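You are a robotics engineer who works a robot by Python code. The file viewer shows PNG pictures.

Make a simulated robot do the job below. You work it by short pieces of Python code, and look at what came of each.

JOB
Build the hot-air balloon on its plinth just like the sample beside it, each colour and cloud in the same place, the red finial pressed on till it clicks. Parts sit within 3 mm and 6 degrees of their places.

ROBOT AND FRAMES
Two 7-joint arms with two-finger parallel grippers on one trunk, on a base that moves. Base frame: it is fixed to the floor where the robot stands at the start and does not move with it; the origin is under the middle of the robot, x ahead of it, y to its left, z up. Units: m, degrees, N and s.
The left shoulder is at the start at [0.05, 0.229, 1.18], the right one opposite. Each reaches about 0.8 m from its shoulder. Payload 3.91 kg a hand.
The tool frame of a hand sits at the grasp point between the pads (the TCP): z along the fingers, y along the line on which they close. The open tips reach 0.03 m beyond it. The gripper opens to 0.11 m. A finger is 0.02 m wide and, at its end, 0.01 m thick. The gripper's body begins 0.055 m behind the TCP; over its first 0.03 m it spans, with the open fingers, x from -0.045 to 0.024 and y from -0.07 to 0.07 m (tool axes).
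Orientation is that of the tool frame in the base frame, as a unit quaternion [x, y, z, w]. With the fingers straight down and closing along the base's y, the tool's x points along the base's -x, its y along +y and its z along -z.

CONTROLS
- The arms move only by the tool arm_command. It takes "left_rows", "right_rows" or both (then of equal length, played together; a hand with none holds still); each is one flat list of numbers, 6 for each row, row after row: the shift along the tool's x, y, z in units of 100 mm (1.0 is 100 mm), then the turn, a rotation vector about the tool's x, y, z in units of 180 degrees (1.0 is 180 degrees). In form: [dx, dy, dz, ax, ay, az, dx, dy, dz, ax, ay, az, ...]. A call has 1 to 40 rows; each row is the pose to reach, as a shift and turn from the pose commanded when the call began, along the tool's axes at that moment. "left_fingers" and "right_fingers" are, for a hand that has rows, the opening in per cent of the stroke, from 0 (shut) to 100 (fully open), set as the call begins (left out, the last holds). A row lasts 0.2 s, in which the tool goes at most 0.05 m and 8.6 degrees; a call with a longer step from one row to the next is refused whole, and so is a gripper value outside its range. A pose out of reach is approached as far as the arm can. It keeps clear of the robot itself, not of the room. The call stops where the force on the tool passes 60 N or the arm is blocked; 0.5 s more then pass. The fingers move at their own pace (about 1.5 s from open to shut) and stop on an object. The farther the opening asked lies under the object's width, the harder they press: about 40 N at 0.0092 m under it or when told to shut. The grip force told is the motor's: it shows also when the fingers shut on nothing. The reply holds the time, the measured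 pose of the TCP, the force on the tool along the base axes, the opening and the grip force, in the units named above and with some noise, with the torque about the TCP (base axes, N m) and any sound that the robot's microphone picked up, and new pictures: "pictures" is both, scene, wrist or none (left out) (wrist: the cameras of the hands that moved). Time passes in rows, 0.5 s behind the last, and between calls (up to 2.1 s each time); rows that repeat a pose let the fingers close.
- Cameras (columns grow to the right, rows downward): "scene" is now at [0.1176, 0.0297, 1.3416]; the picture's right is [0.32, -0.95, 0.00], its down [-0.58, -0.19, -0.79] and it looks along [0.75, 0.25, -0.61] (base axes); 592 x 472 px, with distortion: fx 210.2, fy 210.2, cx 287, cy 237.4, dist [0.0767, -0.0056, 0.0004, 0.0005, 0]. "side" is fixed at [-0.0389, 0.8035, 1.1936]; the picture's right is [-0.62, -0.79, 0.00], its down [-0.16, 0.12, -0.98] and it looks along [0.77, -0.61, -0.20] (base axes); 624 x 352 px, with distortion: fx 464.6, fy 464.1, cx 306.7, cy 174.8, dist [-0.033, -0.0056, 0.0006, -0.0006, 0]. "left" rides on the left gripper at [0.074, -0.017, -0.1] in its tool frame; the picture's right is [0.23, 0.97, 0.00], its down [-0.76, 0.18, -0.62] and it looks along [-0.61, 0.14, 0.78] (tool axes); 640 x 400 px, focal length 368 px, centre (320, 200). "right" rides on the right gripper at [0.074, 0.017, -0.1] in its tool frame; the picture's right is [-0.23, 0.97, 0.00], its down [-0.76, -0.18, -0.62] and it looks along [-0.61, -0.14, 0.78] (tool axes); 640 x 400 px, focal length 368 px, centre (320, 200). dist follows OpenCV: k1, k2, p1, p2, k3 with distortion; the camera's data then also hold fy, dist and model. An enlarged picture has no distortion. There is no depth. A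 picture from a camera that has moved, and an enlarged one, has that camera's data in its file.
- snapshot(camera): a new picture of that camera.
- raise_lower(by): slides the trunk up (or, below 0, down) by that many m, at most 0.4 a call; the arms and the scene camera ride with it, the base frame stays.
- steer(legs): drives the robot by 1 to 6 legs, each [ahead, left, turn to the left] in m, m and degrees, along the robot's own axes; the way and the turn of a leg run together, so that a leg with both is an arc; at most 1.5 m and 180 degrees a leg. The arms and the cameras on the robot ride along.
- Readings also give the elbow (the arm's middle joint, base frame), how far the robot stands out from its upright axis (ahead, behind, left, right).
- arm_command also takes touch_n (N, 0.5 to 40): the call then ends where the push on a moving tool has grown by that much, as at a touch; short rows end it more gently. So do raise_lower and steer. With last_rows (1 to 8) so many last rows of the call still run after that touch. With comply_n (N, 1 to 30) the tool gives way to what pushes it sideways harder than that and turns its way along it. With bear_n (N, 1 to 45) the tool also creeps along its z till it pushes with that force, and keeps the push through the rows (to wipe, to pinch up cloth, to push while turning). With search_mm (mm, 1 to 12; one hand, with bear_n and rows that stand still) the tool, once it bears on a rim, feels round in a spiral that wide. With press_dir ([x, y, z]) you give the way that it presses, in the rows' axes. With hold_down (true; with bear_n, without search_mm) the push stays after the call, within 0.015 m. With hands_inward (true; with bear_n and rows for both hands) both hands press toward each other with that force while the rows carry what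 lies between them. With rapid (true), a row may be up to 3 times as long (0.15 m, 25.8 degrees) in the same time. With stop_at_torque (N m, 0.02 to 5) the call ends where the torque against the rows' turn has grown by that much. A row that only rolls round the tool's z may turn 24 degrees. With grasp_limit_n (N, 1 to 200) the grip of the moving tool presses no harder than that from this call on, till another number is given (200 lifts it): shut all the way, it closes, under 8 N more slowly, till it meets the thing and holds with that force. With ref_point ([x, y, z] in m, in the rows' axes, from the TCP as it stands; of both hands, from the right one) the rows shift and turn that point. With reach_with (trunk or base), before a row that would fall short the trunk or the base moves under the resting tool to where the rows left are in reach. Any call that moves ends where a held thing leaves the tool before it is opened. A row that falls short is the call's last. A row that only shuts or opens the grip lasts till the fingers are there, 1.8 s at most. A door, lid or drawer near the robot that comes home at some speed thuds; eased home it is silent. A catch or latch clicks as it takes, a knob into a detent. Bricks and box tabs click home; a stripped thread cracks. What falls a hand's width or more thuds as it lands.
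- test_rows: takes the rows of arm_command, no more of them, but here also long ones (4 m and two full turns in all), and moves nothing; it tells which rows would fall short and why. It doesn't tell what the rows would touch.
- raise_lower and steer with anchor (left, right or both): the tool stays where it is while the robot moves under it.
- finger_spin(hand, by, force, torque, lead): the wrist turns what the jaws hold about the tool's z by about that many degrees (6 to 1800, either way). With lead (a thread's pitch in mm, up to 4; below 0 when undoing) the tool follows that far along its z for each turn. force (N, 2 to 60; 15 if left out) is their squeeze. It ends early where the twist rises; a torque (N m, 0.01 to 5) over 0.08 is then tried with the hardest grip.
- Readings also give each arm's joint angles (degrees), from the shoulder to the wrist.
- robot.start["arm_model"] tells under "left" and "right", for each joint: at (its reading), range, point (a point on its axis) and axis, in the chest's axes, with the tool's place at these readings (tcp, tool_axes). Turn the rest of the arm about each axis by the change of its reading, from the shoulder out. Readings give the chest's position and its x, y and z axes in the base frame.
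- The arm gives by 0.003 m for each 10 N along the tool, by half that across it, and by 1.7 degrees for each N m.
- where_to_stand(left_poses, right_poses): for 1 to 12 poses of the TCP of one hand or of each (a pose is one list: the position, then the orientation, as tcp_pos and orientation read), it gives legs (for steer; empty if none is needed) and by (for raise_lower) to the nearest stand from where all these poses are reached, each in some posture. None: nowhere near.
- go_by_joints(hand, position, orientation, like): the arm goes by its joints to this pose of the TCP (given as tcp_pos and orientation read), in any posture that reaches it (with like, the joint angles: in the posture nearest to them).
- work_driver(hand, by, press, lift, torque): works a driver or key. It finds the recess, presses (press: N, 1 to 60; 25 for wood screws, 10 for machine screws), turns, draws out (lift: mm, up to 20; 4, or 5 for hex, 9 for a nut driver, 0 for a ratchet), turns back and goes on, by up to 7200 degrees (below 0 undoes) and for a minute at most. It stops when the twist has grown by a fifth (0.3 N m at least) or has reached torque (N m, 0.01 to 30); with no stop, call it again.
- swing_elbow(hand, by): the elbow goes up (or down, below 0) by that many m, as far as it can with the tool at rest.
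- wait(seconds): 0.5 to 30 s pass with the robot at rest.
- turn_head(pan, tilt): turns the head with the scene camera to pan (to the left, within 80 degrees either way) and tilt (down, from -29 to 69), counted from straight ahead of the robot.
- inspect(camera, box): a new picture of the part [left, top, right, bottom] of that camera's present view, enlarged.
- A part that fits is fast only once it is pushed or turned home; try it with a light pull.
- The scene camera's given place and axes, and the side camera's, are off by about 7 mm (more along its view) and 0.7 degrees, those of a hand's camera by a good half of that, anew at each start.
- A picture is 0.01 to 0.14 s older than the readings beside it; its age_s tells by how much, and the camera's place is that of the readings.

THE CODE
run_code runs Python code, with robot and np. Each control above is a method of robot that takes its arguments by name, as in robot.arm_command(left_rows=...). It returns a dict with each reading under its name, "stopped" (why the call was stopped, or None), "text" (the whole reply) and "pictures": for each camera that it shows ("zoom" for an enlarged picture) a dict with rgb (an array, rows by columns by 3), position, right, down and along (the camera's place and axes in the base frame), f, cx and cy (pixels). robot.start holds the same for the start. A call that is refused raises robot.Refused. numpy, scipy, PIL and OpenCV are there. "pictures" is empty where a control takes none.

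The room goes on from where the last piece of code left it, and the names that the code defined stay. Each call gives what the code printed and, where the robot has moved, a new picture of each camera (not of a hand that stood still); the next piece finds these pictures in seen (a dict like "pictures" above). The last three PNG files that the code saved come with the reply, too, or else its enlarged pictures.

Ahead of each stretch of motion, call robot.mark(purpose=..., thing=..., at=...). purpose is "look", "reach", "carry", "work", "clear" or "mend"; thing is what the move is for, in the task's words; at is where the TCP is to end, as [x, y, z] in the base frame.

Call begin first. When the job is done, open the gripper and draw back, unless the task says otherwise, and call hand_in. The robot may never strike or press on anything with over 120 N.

Request:
begin()

```text
The code runs in /workdir/runs/start0.
clock: 0.0
left_tcp_pos: [0.3149, 0.1575, 1.1398]
left_orientation: [-0.001, 1.0, 0.001, 0.0]
left_ft_force: [0.1, -0.1, -0.5]
left_moment: [0.01, -0.03, 0.02]
left_grip_width: 0.1099
left_finger_force: 0.1
left_joint angles: [101.7, 46.3, -70.4, 126.1, -66.0, 107.1, -95.0]
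left_elbow: [0.2737, 0.4401, 1.2331]
right_tcp_pos: [0.4021, -0.1092, 1.1495]
right_orientation: [0.0, 1.0, 0.0, 0.001]
right_ft_force: [-0.6, -0.8, 1.0]
right_moment: [0.0, 0.03, 0.01]
right_grip_width: 0.1099
right_finger_force: 0.1
right_joint angles: [94.2, 30.1, -64.9, 104.6, -78.8, 115.2, -102.2]
right_elbow: [0.3266, -0.3694, 1.2118]
trunk travel left (down, up): [-0.4, 0.103]
robot x, y, heading: [-0.0028, -0.0018, 0.1]
stands out: [0.447, 0.295, 0.507, 0.436]
chest position: [0.0001, -0.0004, 1.1799]
chest axes: [[1.0, 0.0, 0.0], [0.0, 1.0, 0.0], [0.0, 0.0, 1.0]]
head pan, tilt: [18.6, 37.4]
at 0 s; pictures: scene, right, left, side
```

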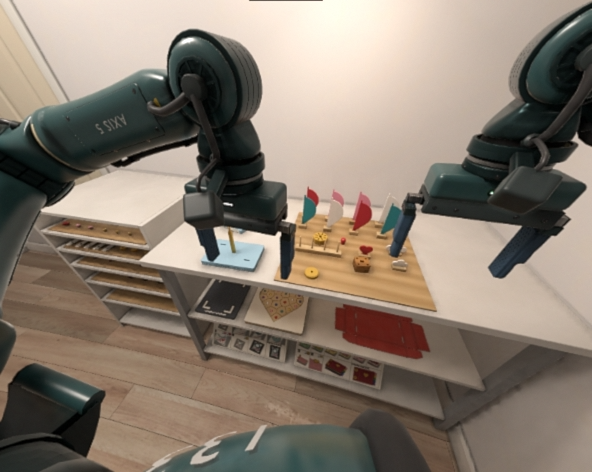

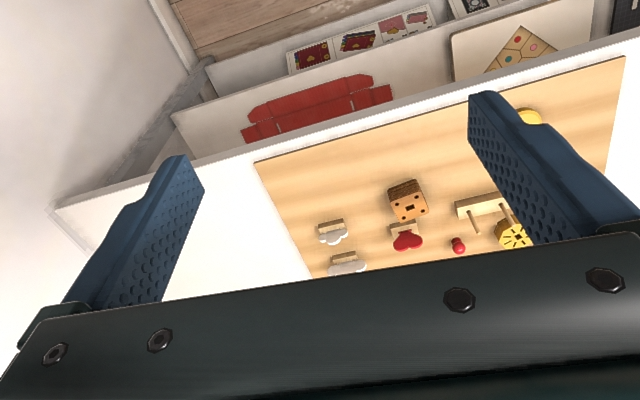

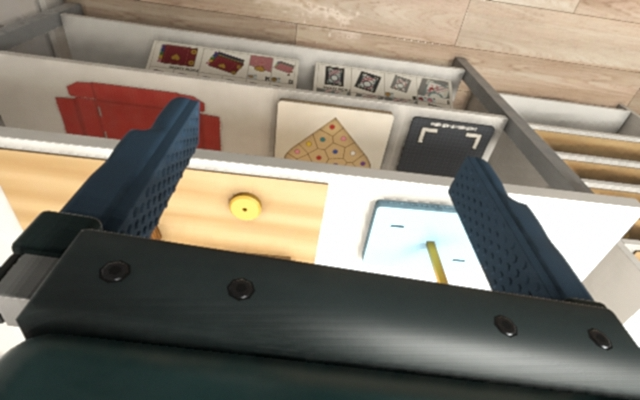

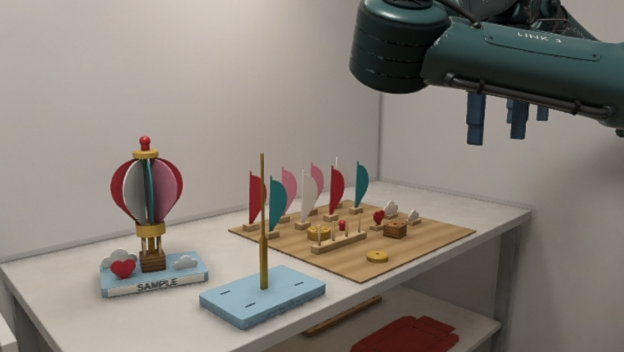

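```python
import numpy as np, cv2
from PIL import Image
print(robot.start.keys())
for k,v in robot.start['pictures'].items():
    print(k,{a:(b if a!='rgb' else b.shape) for a,b in v.items()})
print(robot.start['arm_model'])
def sv(p,name):
    Image.fromarray(np.asarray(p['rgb']).astype(np.uint8)).save(name)
r=robot.inspect(camera='side',box=[80,125,230,305]); print({a:(b if a!='rgb' else b.shape) for a,b in r['pictures']['zoom'].items()}); sv(r['pictures']['zoom'],'a.png')
r=robot.inspect(camera='side',box=[225,145,435,285]); sv(r['pictures']['zoom'],'b.png')
r=robot.inspect(camera='side',box=[190,145,340,335]); sv(r['pictures']['zoom'],'c.png')
```

```text
dict_keys(['stopped', 'text', 'clock', 'left_tcp_pos', 'left_orientation', 'left_ft_force', 'left_moment', 'left_grip_width', 'left_finger_force', 'left_joint angles', 'left_elbow', 'right_tcp_pos', 'right_orientation', 'right_ft_force', 'right_moment', 'right_grip_width', 'right_finger_force', 'right_joint angles', 'right_elbow', 'trunk travel left (down, up)', 'robot x, y, heading', 'stands out', 'chest position', 'chest axes', 'head pan, tilt', 'pictures', 'arm_model'])
scene {'position': array([0.1176, 0.0297, 1.3416]), 'right': array([ 0.3196, -0.9476,  0.    ]), 'down': array([-0.5753, -0.194 , -0.7946]), 'along': array([ 0.7529,  0.2539, -0.6072]), 'f': 210.2, 'cx': 287.0, 'cy': 237.4, 'fy': 210.2, 'dist': array([ 0.0767, -0.0056,  0.0004,  0.0005,  0.    ]), 'model': 'radial', 'age_s': 0.083, 'rgb': (472, 592, 3)}
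right {'position': array([ 0.3276, -0.0925,  1.2511]), 'right': array([0.2287, 0.9736, 0.    ]), 'down': array([ 0.7612, -0.1787,  0.6234]), 'along': array([ 0.6069, -0.1425, -0.7818]), 'f': 367.5, 'cx': 320.0, 'cy': 200.0, 'age_s': 0.112, 'rgb': (400, 640, 3)}
left {'position': array([0.2407, 0.1409, 1.2393]), 'right': array([-0.2284,  0.9736, -0.0018]), 'down': array([0.7611, 0.1797, 0.6233]), 'along': array([ 0.6072,  0.1411, -0.782 ]), 'f': 367.5, 'cx': 320.0, 'cy': 200.0, 'age_s': 0.107, 'rgb': (400, 640, 3)}
side {'position': array([-0.0389,  0.8035,  1.1936]), 'right': array([-0.6179, -0.7862,  0.    ]), 'down': array([-0.1551,  0.1219, -0.9803]), 'along': array([ 0.7708, -0.6058, -0.1973]), 'f': 464.6, 'cx': 306.7, 'cy': 174.8, 'fy': 464.1, 'dist': array([-0.033 , -0.0056,  0.0006, -0.0006,  0.    ]), 'model': 'radial', 'age_s': 0.104, 'rgb': (352, 624, 3)}
{'left': {'at': [101.73, 46.27, -70.36, 126.11, -65.98, 107.11, -94.99], 'range': [[-66.0, 170.0], [-23.0, 147.0], [-147.0, 147.0], [2.0, 144.0], [-164.0, 164.0], [-115.0, 115.0], [-172.0, 172.0]], 'point': [[0.05, 0.1646, 0.0], [0.05, 0.229, 0.0], [0.1129, 0.2962, 0.0131], [0.2718, 0.44, 0.0529], [0.2978, 0.3526, 0.089], [0.315, 0.1585, 0.1492], [0.315, 0.1584, 0.0942]], 'axis': [[0.0, -1.0, 0.0], [-0.2034, 0.0, 0.9791], [-0.6768, -0.7226, -0.1406], [0.4294, -0.2323, -0.8727], [-0.0843, 0.9518, -0.2949], [0.9961, 0.0883, 0.0001], [-0.0002, 0.0007, 1.0]], 'slides': [False, False, False, False, False, False, False], 'tcp': [0.3151, 0.1583, -0.0408], 'tool_axes': [[-1.0, -0.0012, -0.0002], [-0.0012, 1.0, -0.0007], [0.0002, -0.0007, -1.0]]}, 'right': {'at': [94.21, 30.08, -64.92, 104.6, -78.76, 115.16, -102.16], 'range': [[-66.0, 170.0], [-23.0, 147.0], [-147.0, 147.0], [2.0, 144.0], [-164.0, 164.0], [-115.0, 115.0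], [-172.0, 172.0]], 'point': [[0.05, -0.1646, 0.0], [0.05, -0.229, 0.0], [0.1303, -0.2756, 0.0059], [0.326, -0.3687, 0.0288], [0.3631, -0.2895, 0.0731], [0.402, -0.109, 0.1599], [0.402, -0.109, 0.1049]], 'axis': [[0.0, -1.0, 0.0], [0.0734, 0.0, -0.9973], [0.863, -0.5013, 0.0635], [-0.2783, -0.3667, 0.8877], [0.1906, 0.8848, 0.4253], [-0.9776, 0.2105, 0.0001], [-0.0001, 0.0001, -1.0]], 'slides': [False, False, False, False, False, False, False], 'tcp': [0.4019, -0.109, -0.0301], 'tool_axes': [[-1.0, 0.0, 0.0001], [0.0, 1.0, 0.0001], [-0.0001, 0.0001, -1.0]]}}
{'position': array([-0.0389,  0.8035,  1.1936]), 'right': array([-0.6179, -0.7862,  0.    ]), 'down': array([-0.1551,  0.1219, -0.9803]), 'along': array([ 0.7708, -0.6058, -0.1973]), 'f': 894.1, 'cx': 606.1, 'cy': 96.8, 'age_s': 0.104, 'rgb': (350, 624, 3)}
at 0 s; pictures: a.png, b.png, c.png
```

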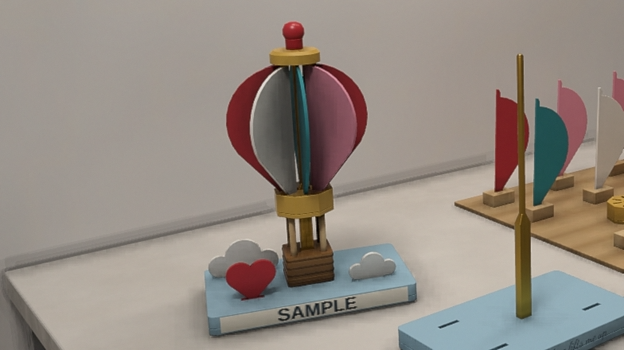

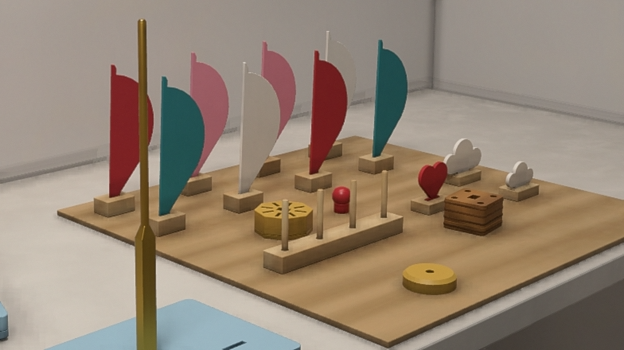

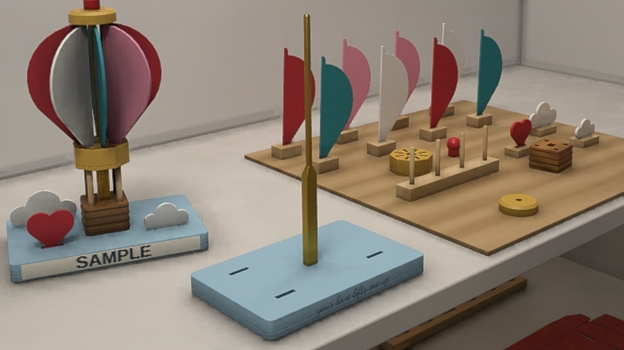

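```python
def zoom(cam,box,name=None):
    r=robot.inspect(camera=cam,box=list(box)); p=r['pictures']['zoom']
    if name: sv(p,name)
    return p
Z={}
Z['s1']=zoom('side',[95,130,199,189],'a.png')
Z['s2']=zoom('side',[95,185,199,244],'b.png')
Z['s3']=zoom('side',[95,238,215,305],'c.png')
```

```text
at 0 s; pictures: a.png, b.png, c.png
```

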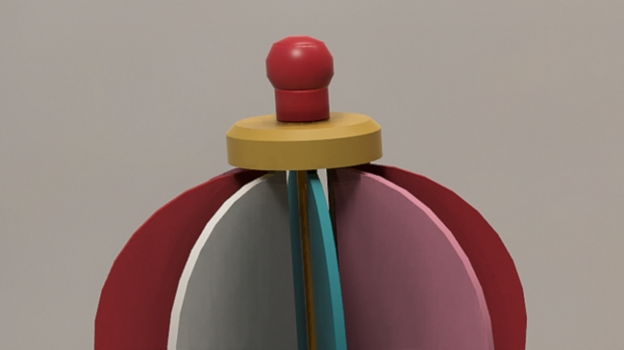

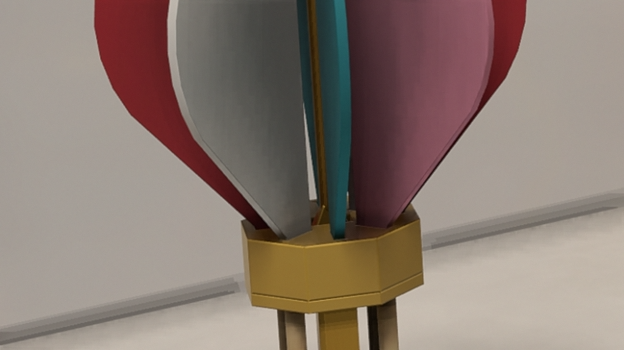

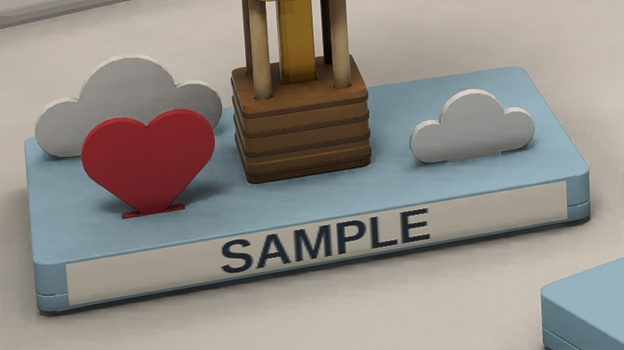

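```python
Z['p1']=zoom('side',[295,205,399,264],'a.png')
Z['p2']=zoom('side',[345,190,449,249],'b.png')
Z['p3']=zoom('side',[195,258,330,334],'c.png')
```

```text
at 0 s; pictures: a.png, b.png, c.png
```

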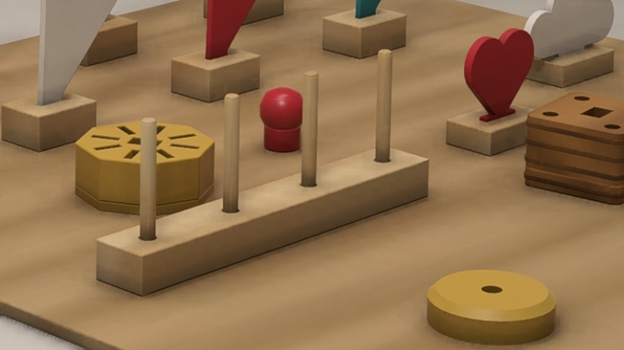

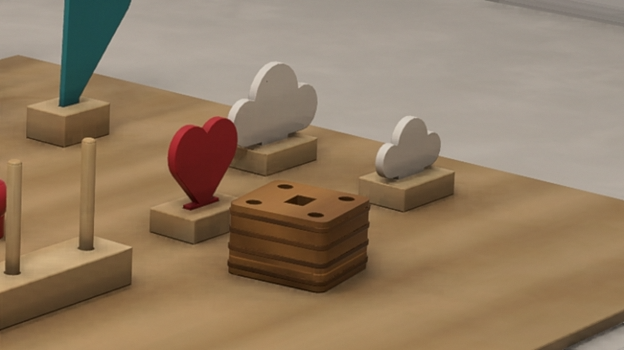

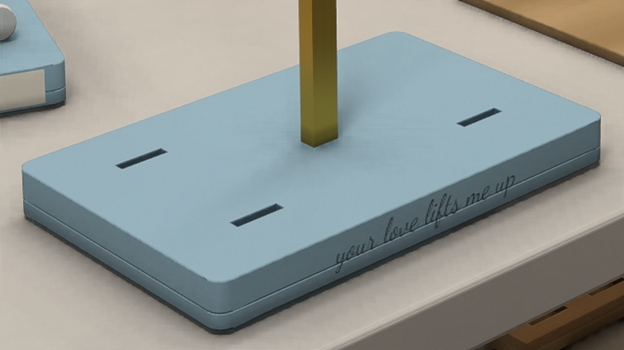

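```python
Z['h1']=zoom('scene',[280,180,430,300],'a.png')
Z['h2']=zoom('scene',[180,200,290,288],'b.png')
Z['r1']=zoom('right',[300,160,540,290],'c.png')
```

```text
at 0 s; pictures: a.png, b.png, c.png
```

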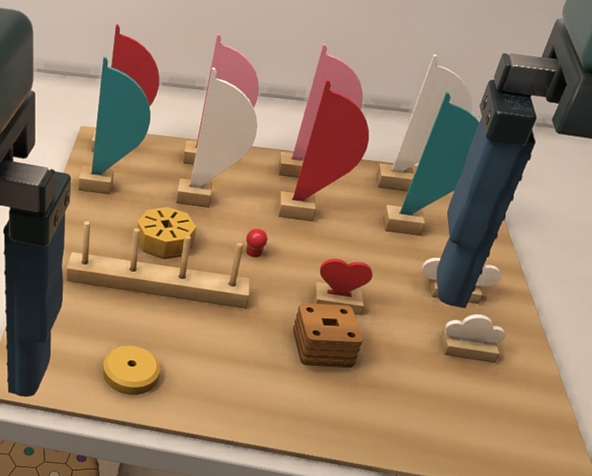

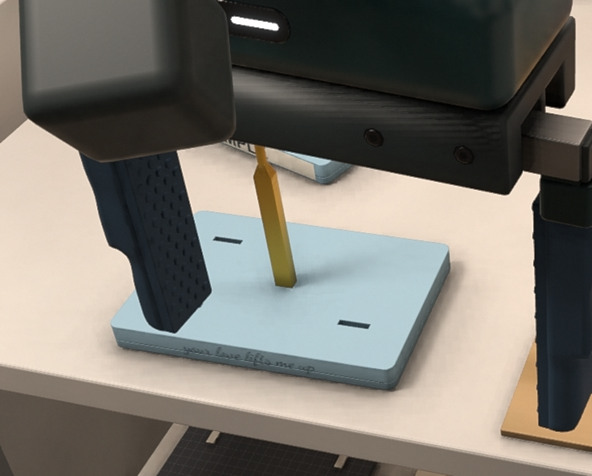

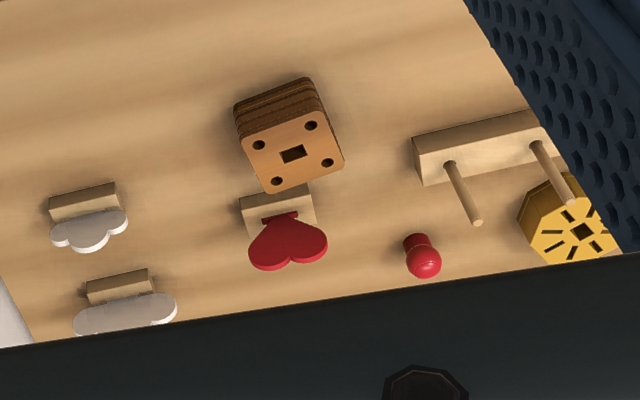

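```python
from scipy.spatial.transform import Rotation as Rot
from scipy.optimize import least_squares
np.set_printoptions(precision=4,suppress=True,linewidth=160)
def camR(p):
    R=np.array([p['right'],p['down'],p['along']],float).T
    U,S,Vt=np.linalg.svd(R); return U@Vt
def ray(p,u,v):
    fy=p.get('fy',p['f'])
    if p.get('dist') is not None:
        K=np.array([[p['f'],0,p['cx']],[0,fy,p['cy']],[0,0,1.]])
        x,y=cv2.undistortPoints(np.array([[[u,v]]],float),K,np.array(p['dist']))[0,0]
    else: x,y=(u-p['cx'])/p['f'],(v-p['cy'])/fy
    d=camR(p)@np.array([x,y,1.]); return np.array(p['position'],float),d/np.linalg.norm(d)
def proj(p,X):
    X=np.atleast_2d(np.array(X,float)); c=(X-np.array(p['position']))@camR(p)
    x,y=c[:,0]/c[:,2],c[:,1]/c[:,2]
    if p.get('dist') is not None:
        k1,k2,p1,p2,k3=p['dist']; r2=x*x+y*y; s=1+k1*r2+k2*r2**2+k3*r2**3
        x,y=x*s+2*p1*x*y+p2*(r2+2*x*x),y*s+p1*(r2+2*y*y)+2*p2*x*y
    return np.c_[p['f']*x+p['cx'],p.get('fy',p['f'])*y+p['cy']]
def tri(obs):
    A=np.zeros((3,3));b=np.zeros(3);rs=[ray(*o) for o in obs]
    for o,d in rs:
        M=np.eye(3)-np.outer(d,d);A+=M;b+=M@o
    X=np.linalg.solve(A,b)
    return X,np.array([np.linalg.norm(np.cross(X-o,d)) for o,d in rs])*1000
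def hit(p,u,v,z):
    o,d=ray(p,u,v); return o+d*(z-o[2])/d[2]
print('finial',tri([(Z['p1'],282,107),(Z['h1'],256,239),(Z['r1'],423,263)]))
print('basket',tri([(Z['p2'],299,201),(Z['h1'],330,322),(Z['r1'],293,154)]))
print('ring',tri([(Z['p1'],144,141),(Z['h1'],167,224),(Z['r1'],581,232)]))
print('post4 top',tri([(Z['p1'],386,51),(Z['h1'],239,244),(Z['r1'],477,222)]))
print('post4 bot',tri([(Z['p1'],383,159),(Z['h1'],233,284),(Z['r1'],449,165)]))
print('post3 top',tri([(Z['p1'],311,73),(Z['h1'],188,237),(Z['r1'],570,202)]))
print('cap',tri([(Z['p1'],492,289),(Z['h1'],132,363),(robot.start['pictures']['left'],245,209)]))
print('slotR',tri([(Z['p3'],479,117),(Z['h2'],354,324),(robot.start['pictures']['left'],397,226)]))
print('slotBL',tri([(Z['p3'],141,158),(Z['h2'],227,241),(robot.start['pictures']['left'],459,260)]))
Z['l1']=zoom('left',[350,185,500,290],'a.png')
Z['h3']=zoom('scene',[330,235,390,283],'b.png')
Z['r2']=zoom('right',[355,172,462,239],'c.png')
```

```text
finial (array([0.7993, 0.0286, 0.8365]), array([2.4232, 2.1302, 1.7887]))
basket (array([ 0.6853, -0.0433,  0.8487]), array([2.1405, 0.4716, 2.026 ]))
ring (array([0.7876, 0.1156, 0.8419]), array([2.1283, 1.4465, 1.1047]))
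post4 top (array([0.7235, 0.0424, 0.8821]), array([1.5912, 0.8153, 1.6958]))
post4 bot (array([0.7237, 0.0417, 0.8361]), array([1.9699, 0.6106, 1.3942]))
post3 top (array([0.7193, 0.0874, 0.8822]), array([1.5991, 0.4855, 1.1572]))
cap (array([0.5995, 0.1098, 0.8336]), array([1.9511, 3.0682, 3.5816]))
slotR (array([0.5774, 0.3349, 0.8373]), array([2.3786, 2.18  , 2.6147]))
slotBL (array([0.6239, 0.4577, 0.8382]), array([3.0257, 2.6148, 2.8637]))
at 0 s; pictures: a.png, b.png, c.png
```

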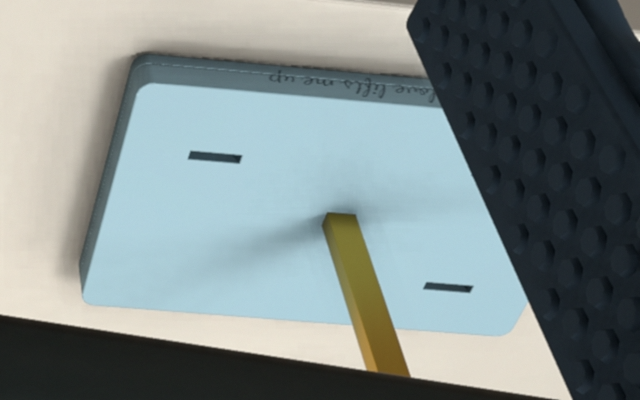

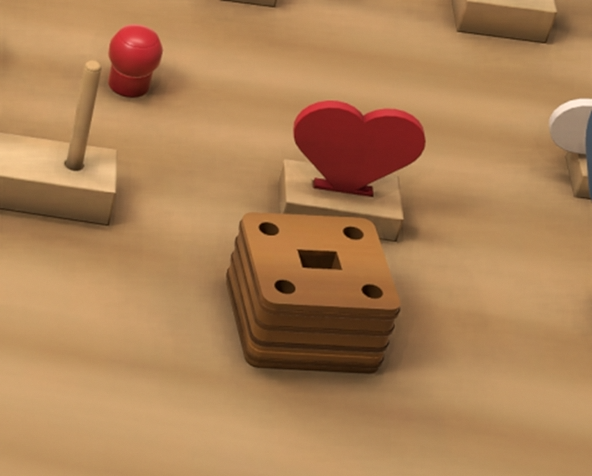

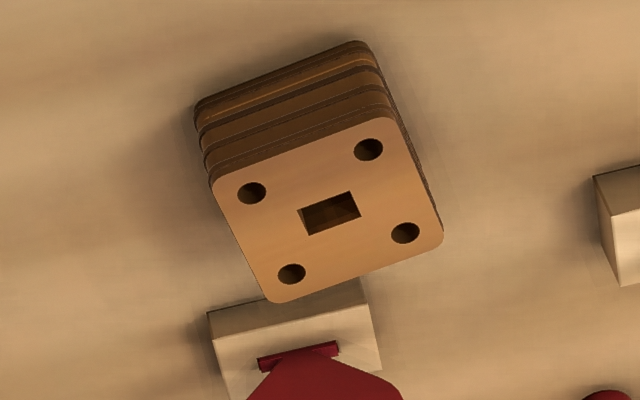

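```python
import time
for k in ['s1','p1','h1','h3','r2','l1']:
    print(k,Z[k]['f'],Z[k]['cx'],Z[k]['cy'],Z[k]['rgb'].shape)
t=time.time()
Z['f1']=zoom('side',[440,70,580,150],'a.png')
Z['f2']=zoom('scene',[160,20,330,290],'b.png')
Z['f3']=zoom('scene',[380,100,592,290],'c.png')
print(time.time()-t)
```

```text
s1 2735.3 1256.7 266.2 (350, 624, 3)
p1 2746.8 72.9 -178.9 (350, 624, 3)
h1 839.7 33.4 227.9 (476, 592, 3)
h3 2101.8 -423.6 23.7 (476, 592, 3)
r2 2193.9 -208.4 167.2 (400, 640, 3)
l1 1399.9 -80.0 57.1 (400, 640, 3)
3.1952009201049805
at 0 s; pictures: a.png, b.png, c.png
```

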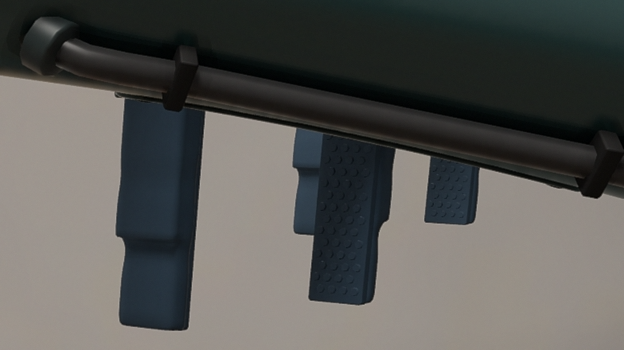

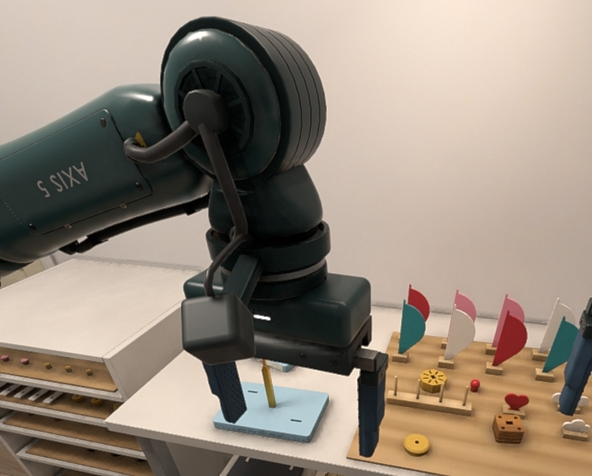

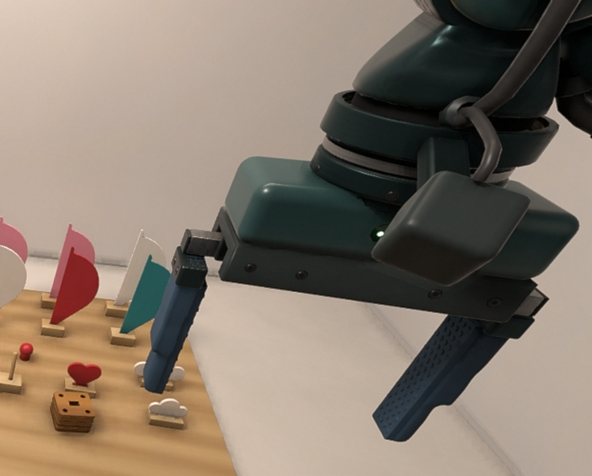

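```python
from PIL import ImageDraw
import pickle
def mosaic(cam,box,S=6,margin=3):
    base=robot.snapshot(camera=cam)['pictures'][cam]
    H,W=base['rgb'].shape[:2]
    tw,th=W/S,H/S
    l,t,r,b=box
    nx=max(1,int(np.ceil((r-l-margin*2)/(tw-2*margin)))); ny=max(1,int(np.ceil((b-t-2*margin)/(th-2*margin))))
    xs=np.linspace(l,max(l,r-tw),nx) if nx>1 else [min(max(0,(l+r-tw)/2),W-tw)]
    ys=np.linspace(t,max(t,b-th),ny) if ny>1 else [min(max(0,(t+b-th)/2),H-th)]
    tiles=[zoom(cam,[float(x),float(y),float(min(W,x+tw)),float(min(H,y+th))]) for y in ys for x in xs]
    F=base['f']*S
    ext=np.array([[(-p['cx'])/p['f'],(-p['cy'])/p['f'],(p['rgb'].shape[1]-p['cx'])/p['f'],(p['rgb'].shape[0]-p['cy'])/p['f']] for p in tiles])*F
    x0,y0=np.floor(ext[:,:2].min(0)); x1,y1=np.ceil(ext[:,2:].max(0))
    w,h=int(x1-x0),int(y1-y0)
    acc=np.zeros((h,w,3),np.float32); wt=np.zeros((h,w),np.float32)
    for p in tiles:
        s=F/p['f']; M=np.array([[s,0,-x0-s*p['cx']],[0,s,-y0-s*p['cy']]])
        hh,ww=p['rgb'].shape[:2]
        m=np.minimum.outer(np.minimum(np.arange(hh),np.arange(hh)[::-1]),np.minimum(np.arange(ww),np.arange(ww)[::-1])).astype(np.float32)+0.01
        mm=cv2.warpAffine(m,M,(w,h)); acc+=cv2.warpAffine(p['rgb'].astype(np.float32),M,(w,h),flags=cv2.INTER_CUBIC,borderMode=cv2.BORDER_REPLICATE)*mm[...,None]; wt+=mm
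    img=np.clip(acc/np.maximum(wt,1e-6)[...,None],0,255).astype(np.uint8)
    out={k:np.mean([p[k] for p in tiles],0) for k in ['position','right','down','along']}
    out.update(rgb=img,f=F,cx=-x0,cy=-y0,cam=cam,spread=np.std([p['position'] for p in tiles],0))
    return out
def view(p,box=None,name='a.png',scale=None,grid=None,pts=None,lines=None,gamma=1.0,maxw=1000):
    img=np.asarray(p['rgb']).astype(np.uint8); H,W=img.shape[:2]
    if box is None: box=[0,0,W,H]
    l,t,r,b=[int(round(v)) for v in box]
    if scale is None: scale=min(maxw/(r-l),maxw/(b-t))
    M=np.array([[scale,0,-l*scale],[0,scale,-t*scale]])
    src=img if scale>=1 else cv2.GaussianBlur(img,(0,0),0.4/scale)
    o=cv2.warpAffine(src,M,(int((r-l)*scale),int((b-t)*scale)),flags=cv2.INTER_CUBIC)
    if gamma!=1: o=(255*(o/255.)**gamma).astype(np.uint8)
    o=np.ascontiguousarray(o)
    if grid is None:
        grid=[g for g in [10,20,50,100,200,500] if g*scale>=60][0]
    if grid:
        for x in range((l//grid+1)*grid,r,grid):
            X=int(round((x-l)*scale)); cv2.line(o,(X,0),(X,8),(0,0,255),1); cv2.putText(o,str(x),(X-14,20),0,0.38,(0,0,255),1,cv2.LINE_AA)
            for y in range((t//grid+1)*grid,b,grid):
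                Y=int(round((y-t)*scale)); cv2.drawMarker(o,(X,Y),(0,0,255),cv2.MARKER_CROSS,5,1)
        for y in range((t//grid+1)*grid,b,grid):
            Y=int(round((y-t)*scale)); cv2.line(o,(0,Y),(8,Y),(0,0,255),1); cv2.putText(o,str(y),(10,Y+4),0,0.38,(0,0,255),1,cv2.LINE_AA)
    if pts is not None:
        for q in np.atleast_2d(pts):
            cv2.drawMarker(o,(int(round((q[0]-l)*scale)),int(round((q[1]-t)*scale))),(0,255,0),cv2.MARKER_TILTED_CROSS,7,1)
    if lines is not None:
        for L in lines:
            P=np.round((np.array(L)-[l,t])*scale*16).astype(np.int32)
            cv2.polylines(o,[P],False,(0,255,0),1,cv2.LINE_AA,4)
    Image.fromarray(o).save(name); return o
M={}
M['side0']=mosaic('side',[90,125,490,335])
M['scene0']=mosaic('scene',[190,180,445,318])
print([(k,v['rgb'].shape,v['spread']) for k,v in M.items()])
view(M['side0'],name='a.png',maxw=1500); view(M['scene0'],name='b.png',maxw=1500)
```

```text
[('side0', (1275, 2433, 3), array([0., 0., 0.])), ('scene0', (824, 1497, 3), array([0., 0., 0.]))]
at 0 s; pictures: a.png, b.png
```

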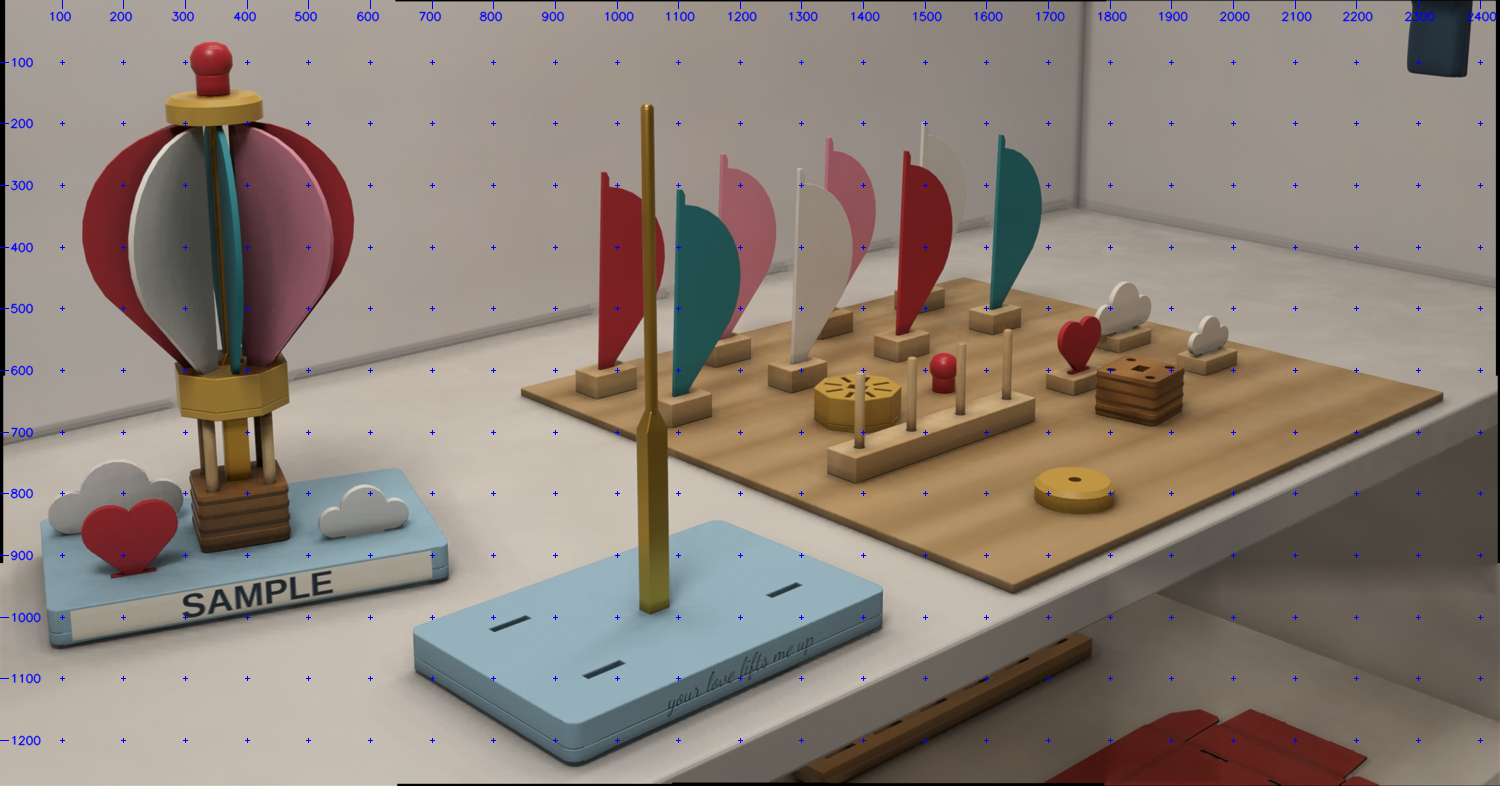

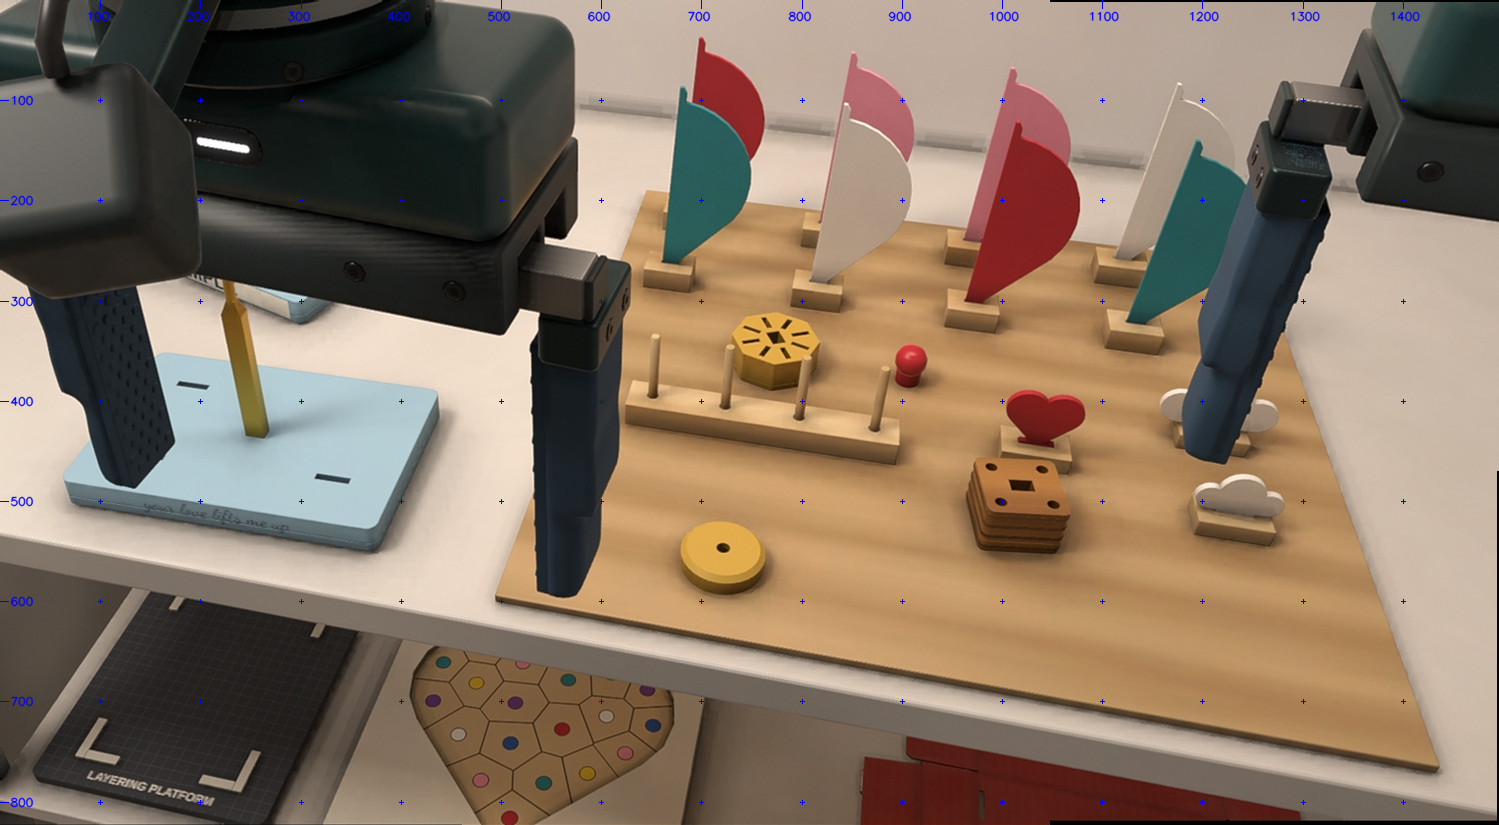

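```python
M['right0']=mosaic('right',[245,45,635,290],S=4)
M['left0']=mosaic('left',[0,120,510,295],S=4)
view(M['right0'],name='a.png',maxw=1500); view(M['left0'],name='b.png',maxw=1500)
print([(k,v['rgb'].shape,v['spread'],v['position']) for k,v in M.items()])
```

```text
[('side0', (1275, 2433, 3), array([0., 0., 0.]), array([-0.0389,  0.8035,  1.1936])), ('scene0', (824, 1497, 3), array([0., 0., 0.]), array([0.1176, 0.0297, 1.3416])), ('right0', (982, 1562, 3), array([0., 0., 0.]), array([ 0.3276, -0.0925,  1.2511])), ('left0', (702, 2042, 3), array([0., 0., 0.]), array([0.2407, 0.1409, 1.2393]))]
at 0 s; pictures: a.png, b.png
```

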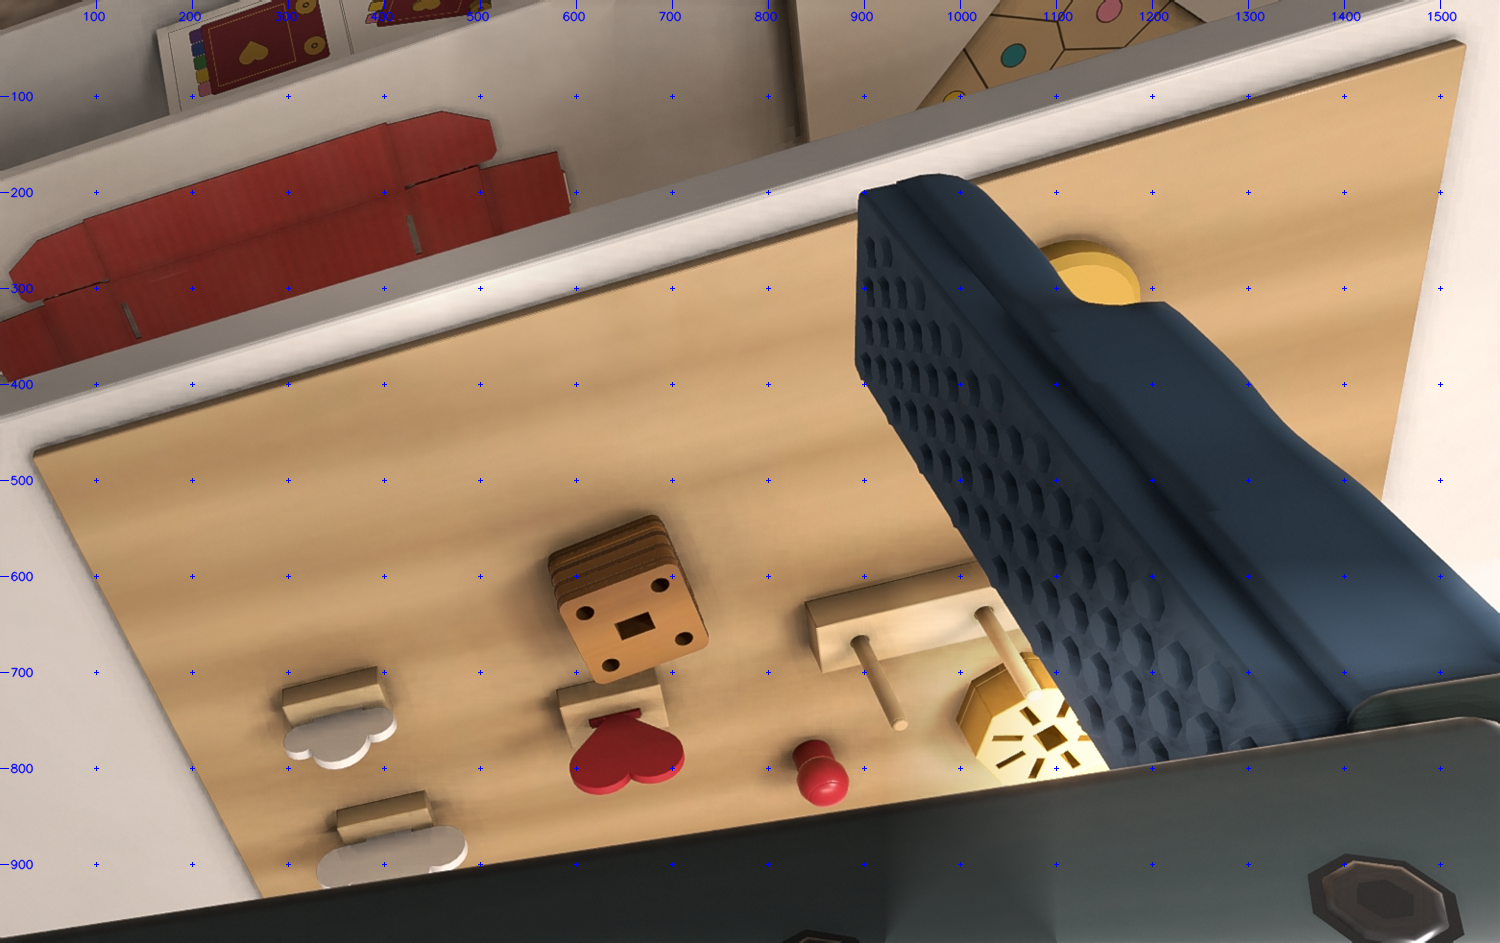

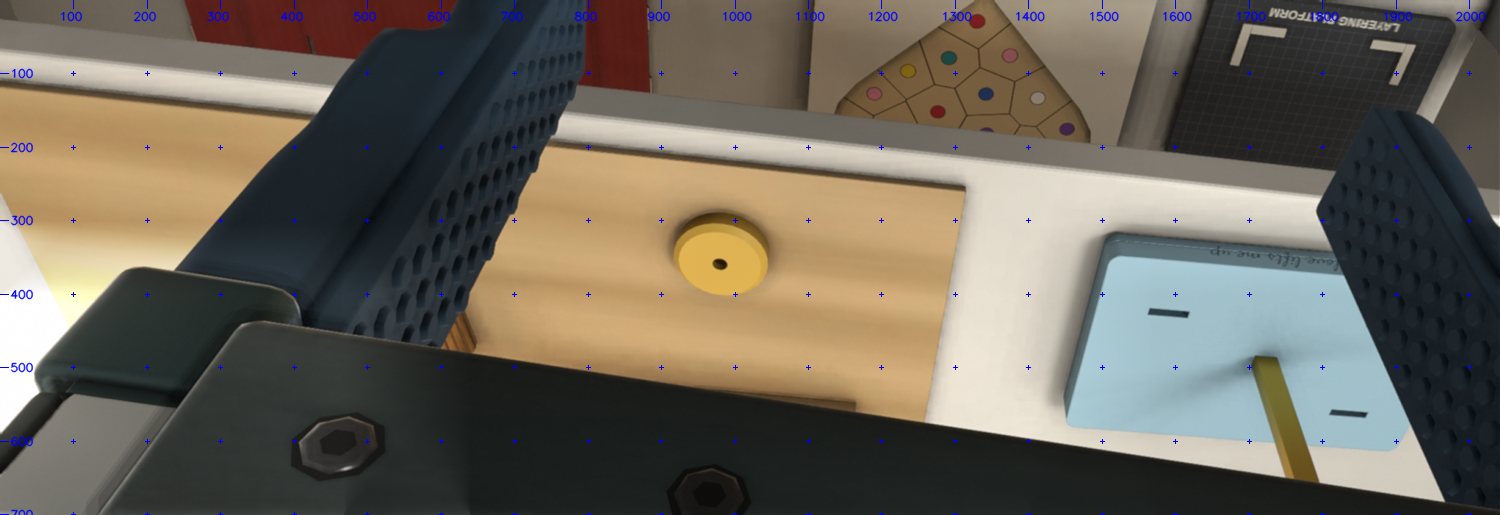

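```python
sc={'side0':1500/2433,'scene0':1500/1497,'right0':1500/1562,'left0':1500/2042}
O={
'bFL':dict(side0=(1013,586),scene0=(496,595),right0=(1466,44),left0=(966,188)),
'bFR':dict(side0=(1442,395),scene0=(1440,767),right0=(33,457)),
'bBL':dict(side0=(521,389),scene0=(647,190)),
'cap':dict(side0=(1074.5,479),scene0=(723,547.5),left0=(720,264)),
'bask':dict(side0=(1141,368.5),scene0=(1021,485.5),right0=(635,626)),
'hBL':dict(scene0=(991,467),right0=(684,638.5)),'hBR':dict(scene0=(1042,469),right0=(610.5,665)),
'hFL':dict(scene0=(1001,501),right0=(660,585)),'hFR':dict(scene0=(1053.5,504.5),right0=(585,613)),
'fin':dict(side0=(943.5,366),scene0=(911,360),right0=(823,780)),
'ring':dict(scene0=(776,338),right0=(1051,738)),
'p4t':dict(side0=(1008,330.5),scene0=(886,368.5),right0=(900,724)),
'p4b':dict(side0=(1006.5,397.5),scene0=(875,428.5),right0=(860,640)),
'p3b':dict(side0=(960.5,413),scene0=(799.5,417),right0=(984,611)),
'p2b':dict(side0=(911.5,429.5),scene0=(726,405.5)),'p1b':dict(side0=(859.5,446.5),scene0=(653,395)),
'p3t':dict(side0=(961.5,344),scene0=(807,357.5)),'p2t':dict(side0=(912,358),scene0=(730,346.5)),'p1t':dict(side0=(860,373),scene0=(655,336)),
'slR':dict(side0=(784,590.5),scene0=(332,478.5),left0=(1168.5,313)),
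'slBL':dict(side0=(510,623.5),scene0=(193,384.5),left0=(1348.5,413.5)),
}
for n,a,b in zip(['gB1','gF1','gB2','gF2','gB3','gF3','gB4','gF4'],[(605,172),(681,190),(724,154),(800,168),(829.5,138),(907,151),(924,122),(1002,135)],[(701,38),(683,87),(854,54),(847,104),(1013,68),(1019,122),(1179,84),(1199,141)]):
    O[n]=dict(side0=a,scene0=b)
O={n:{c:np.array(v)/sc[c] for c,v in d.items()} for n,d in O.items()}
def adj(p,x):
    q=dict(p); R=Rot.from_rotvec(x[3:6]).as_matrix()@camR(p)
    q['position']=np.array(p['position'])+x[:3]; q['right'],q['down'],q['along']=R.T; return q
cams=list(sc); names=list(O)
X0=np.array([tri([(M[c],*v) for c,v in O[n].items()])[0] for n in names])
sig={'side0':(0.005,0.008),'scene0':(0.005,0.008),'right0':(0.003,0.005),'left0':(0.003,0.005)}
groups=[['bFL','bFR','bBL'],['bask','hBL','hBR','hFL','hFR'],['p4t','p3t','p2t','p1t'],['p4b','p3b','p2b','p1b'],['slR','slBL'],['gB1','gF1','gB2','gF2','gB3','gF3','gB4','gF4']]
def res(x):
    C={c:adj(M[c],x[6*i:6*i+6]) for i,c in enumerate(cams)}; X=dict(zip(names,x[24:].reshape(-1,3))); r=[]
    for n in names:
        for c,v in O[n].items(): r+=list((proj(C[c],X[n])[0]-v)/1.2)
    for i,c in enumerate(cams): r+=list(x[6*i:6*i+3]/sig[c][0])+list(x[6*i+3:6*i+6]/sig[c][1])
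    for g in groups:
        z=np.array([X[n][2] for n in g]); r+=list((z-z.mean())/0.0003)
    return np.array(r)
s=least_squares(res,np.r_[np.zeros(24),X0.ravel()],x_scale=0.001)
print(s.cost, np.abs(s.fun).max())
C0={c:adj(M[c],s.x[6*i:6*i+6]) for i,c in enumerate(cams)}
for i,c in enumerate(cams): print(c,s.x[6*i:6*i+3]*1000,np.degrees(s.x[6*i+3:6*i+6]))
P0=dict(zip(names,s.x[24:].reshape(-1,3)))
for n in names: print(n,P0[n])
view(M['side0'],[50,40,750,700],'a.png'); view(M['side0'],[50,560,750,1070],'b.png'); view(M['side0'],[930,140,1330,740],'c.png')
```

```text
13.670067178900347 1.3851892642562547
side0 [-1.4893  1.2654 -0.4205] [-0.3779  0.1133 -0.2009]
scene0 [-1.7988  2.3212 -1.1652] [-0.0545 -0.1967 -0.1616]
right0 [ 1.0501  2.202  -1.7819] [-0.0979 -0.1634  0.2894]
left0 [ 0.1336 -3.4932  2.3527] [-0.059  -0.0542 -0.2257]
bFL [0.5353 0.2161 0.8243]
bFR [ 0.5785 -0.2421  0.8241]
bBL [0.9724 0.2563 0.8242]
cap [0.596  0.1071 0.8383]
bask [ 0.6772 -0.0419  0.856 ]
hBL [ 0.6876 -0.0248  0.8559]
hBR [ 0.6948 -0.0521  0.8559]
hFL [ 0.6606 -0.0318  0.8559]
hFR [ 0.6675 -0.059   0.8559]
fin [0.7906 0.0293 0.8427]
ring [0.7799 0.1154 0.8477]
p4t [0.7166 0.0424 0.8875]
p4b [0.7162 0.0424 0.8421]
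p3b [0.7119 0.0872 0.8421]
p2b [0.7085 0.1317 0.842 ]
p1b [0.7042 0.1768 0.8421]
p3t [0.7124 0.0875 0.8875]
p2t [0.7083 0.1325 0.8876]
p1t [0.7041 0.1772 0.8876]
slR [0.5761 0.3315 0.8395]
slBL [0.6246 0.4537 0.8395]
gB1 [0.9311 0.2112 0.9775]
gF1 [0.8518 0.2036 0.9775]
gB2 [0.9404 0.1066 0.9774]
gF2 [0.8627 0.099  0.9777]
gB3 [0.9505 0.0024 0.9775]
gF3 [ 0.8716 -0.0055  0.9776]
gB4 [ 0.9604 -0.1019  0.9776]
gF4 [ 0.8807 -0.1098  0.9776]
at 0 s; pictures: a.png, b.png, c.png
```

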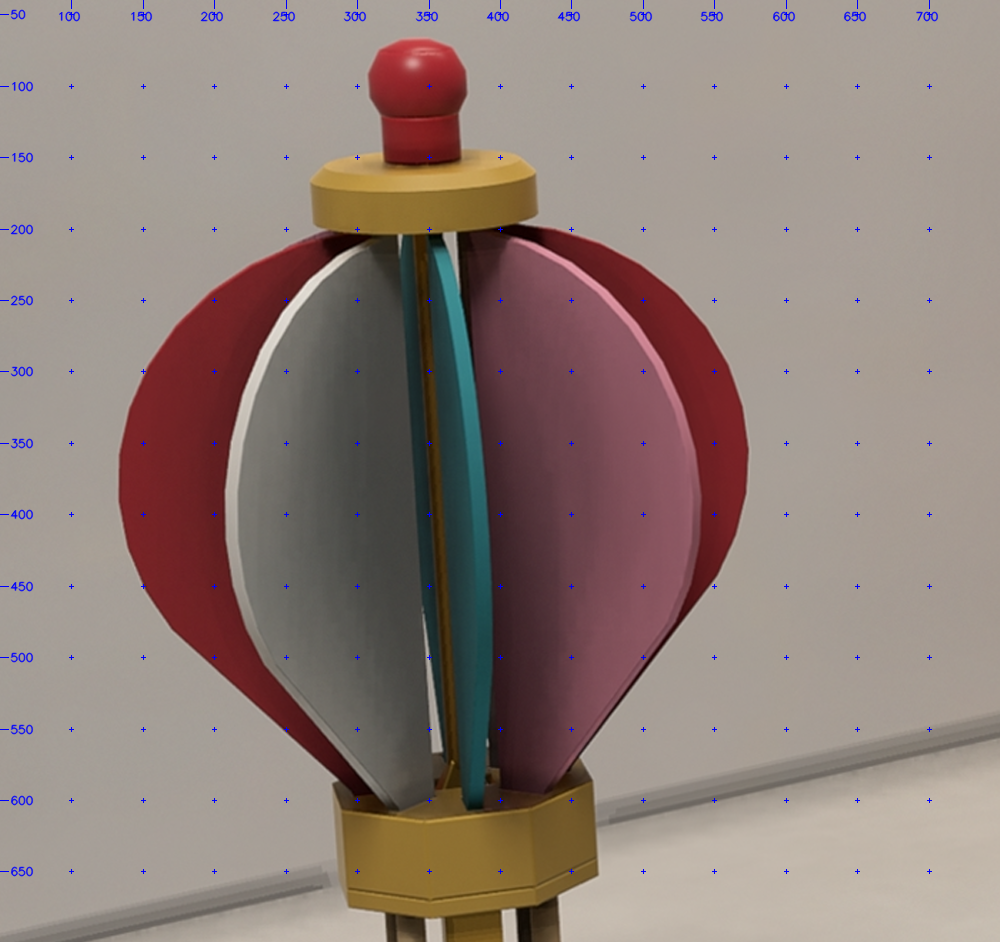

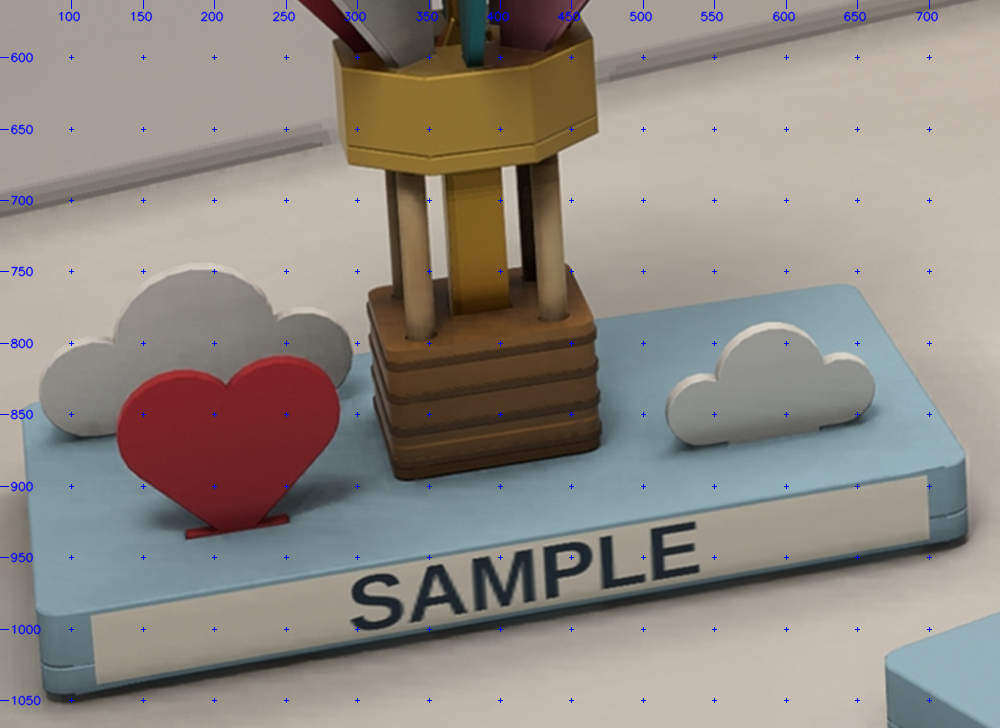

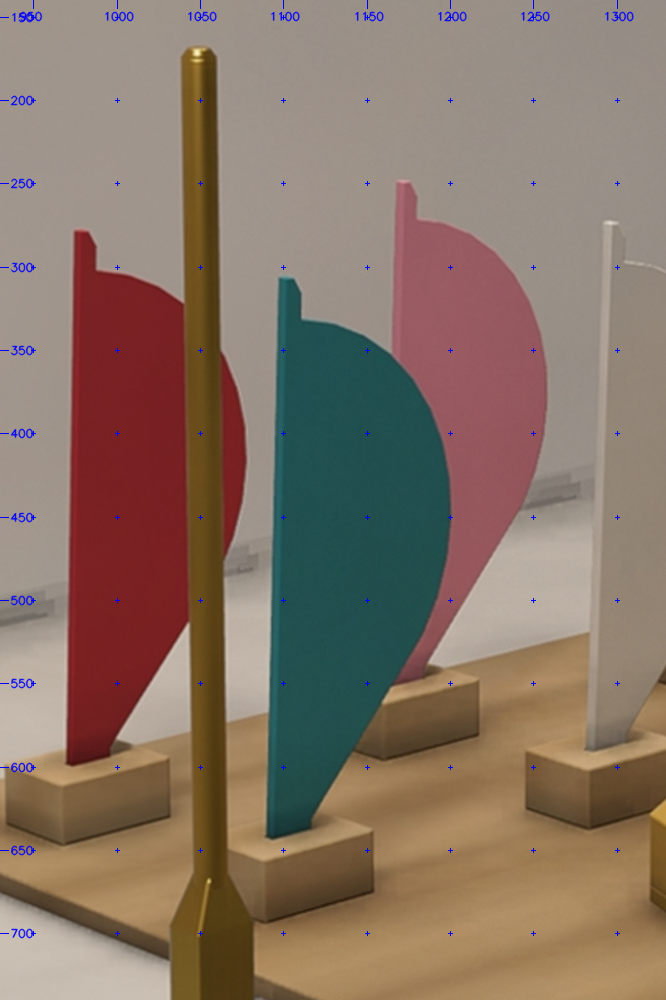

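```python
view(M['side0'],[650,800,1450,1260],'a.png',maxw=1400); view(M['side0'],[1300,500,1720,800],'b.png',maxw=1200); view(M['side0'],[1670,430,2030,710],'c.png',maxw=1200)
```

```text
at 0 s; pictures: a.png, b.png, c.png
```

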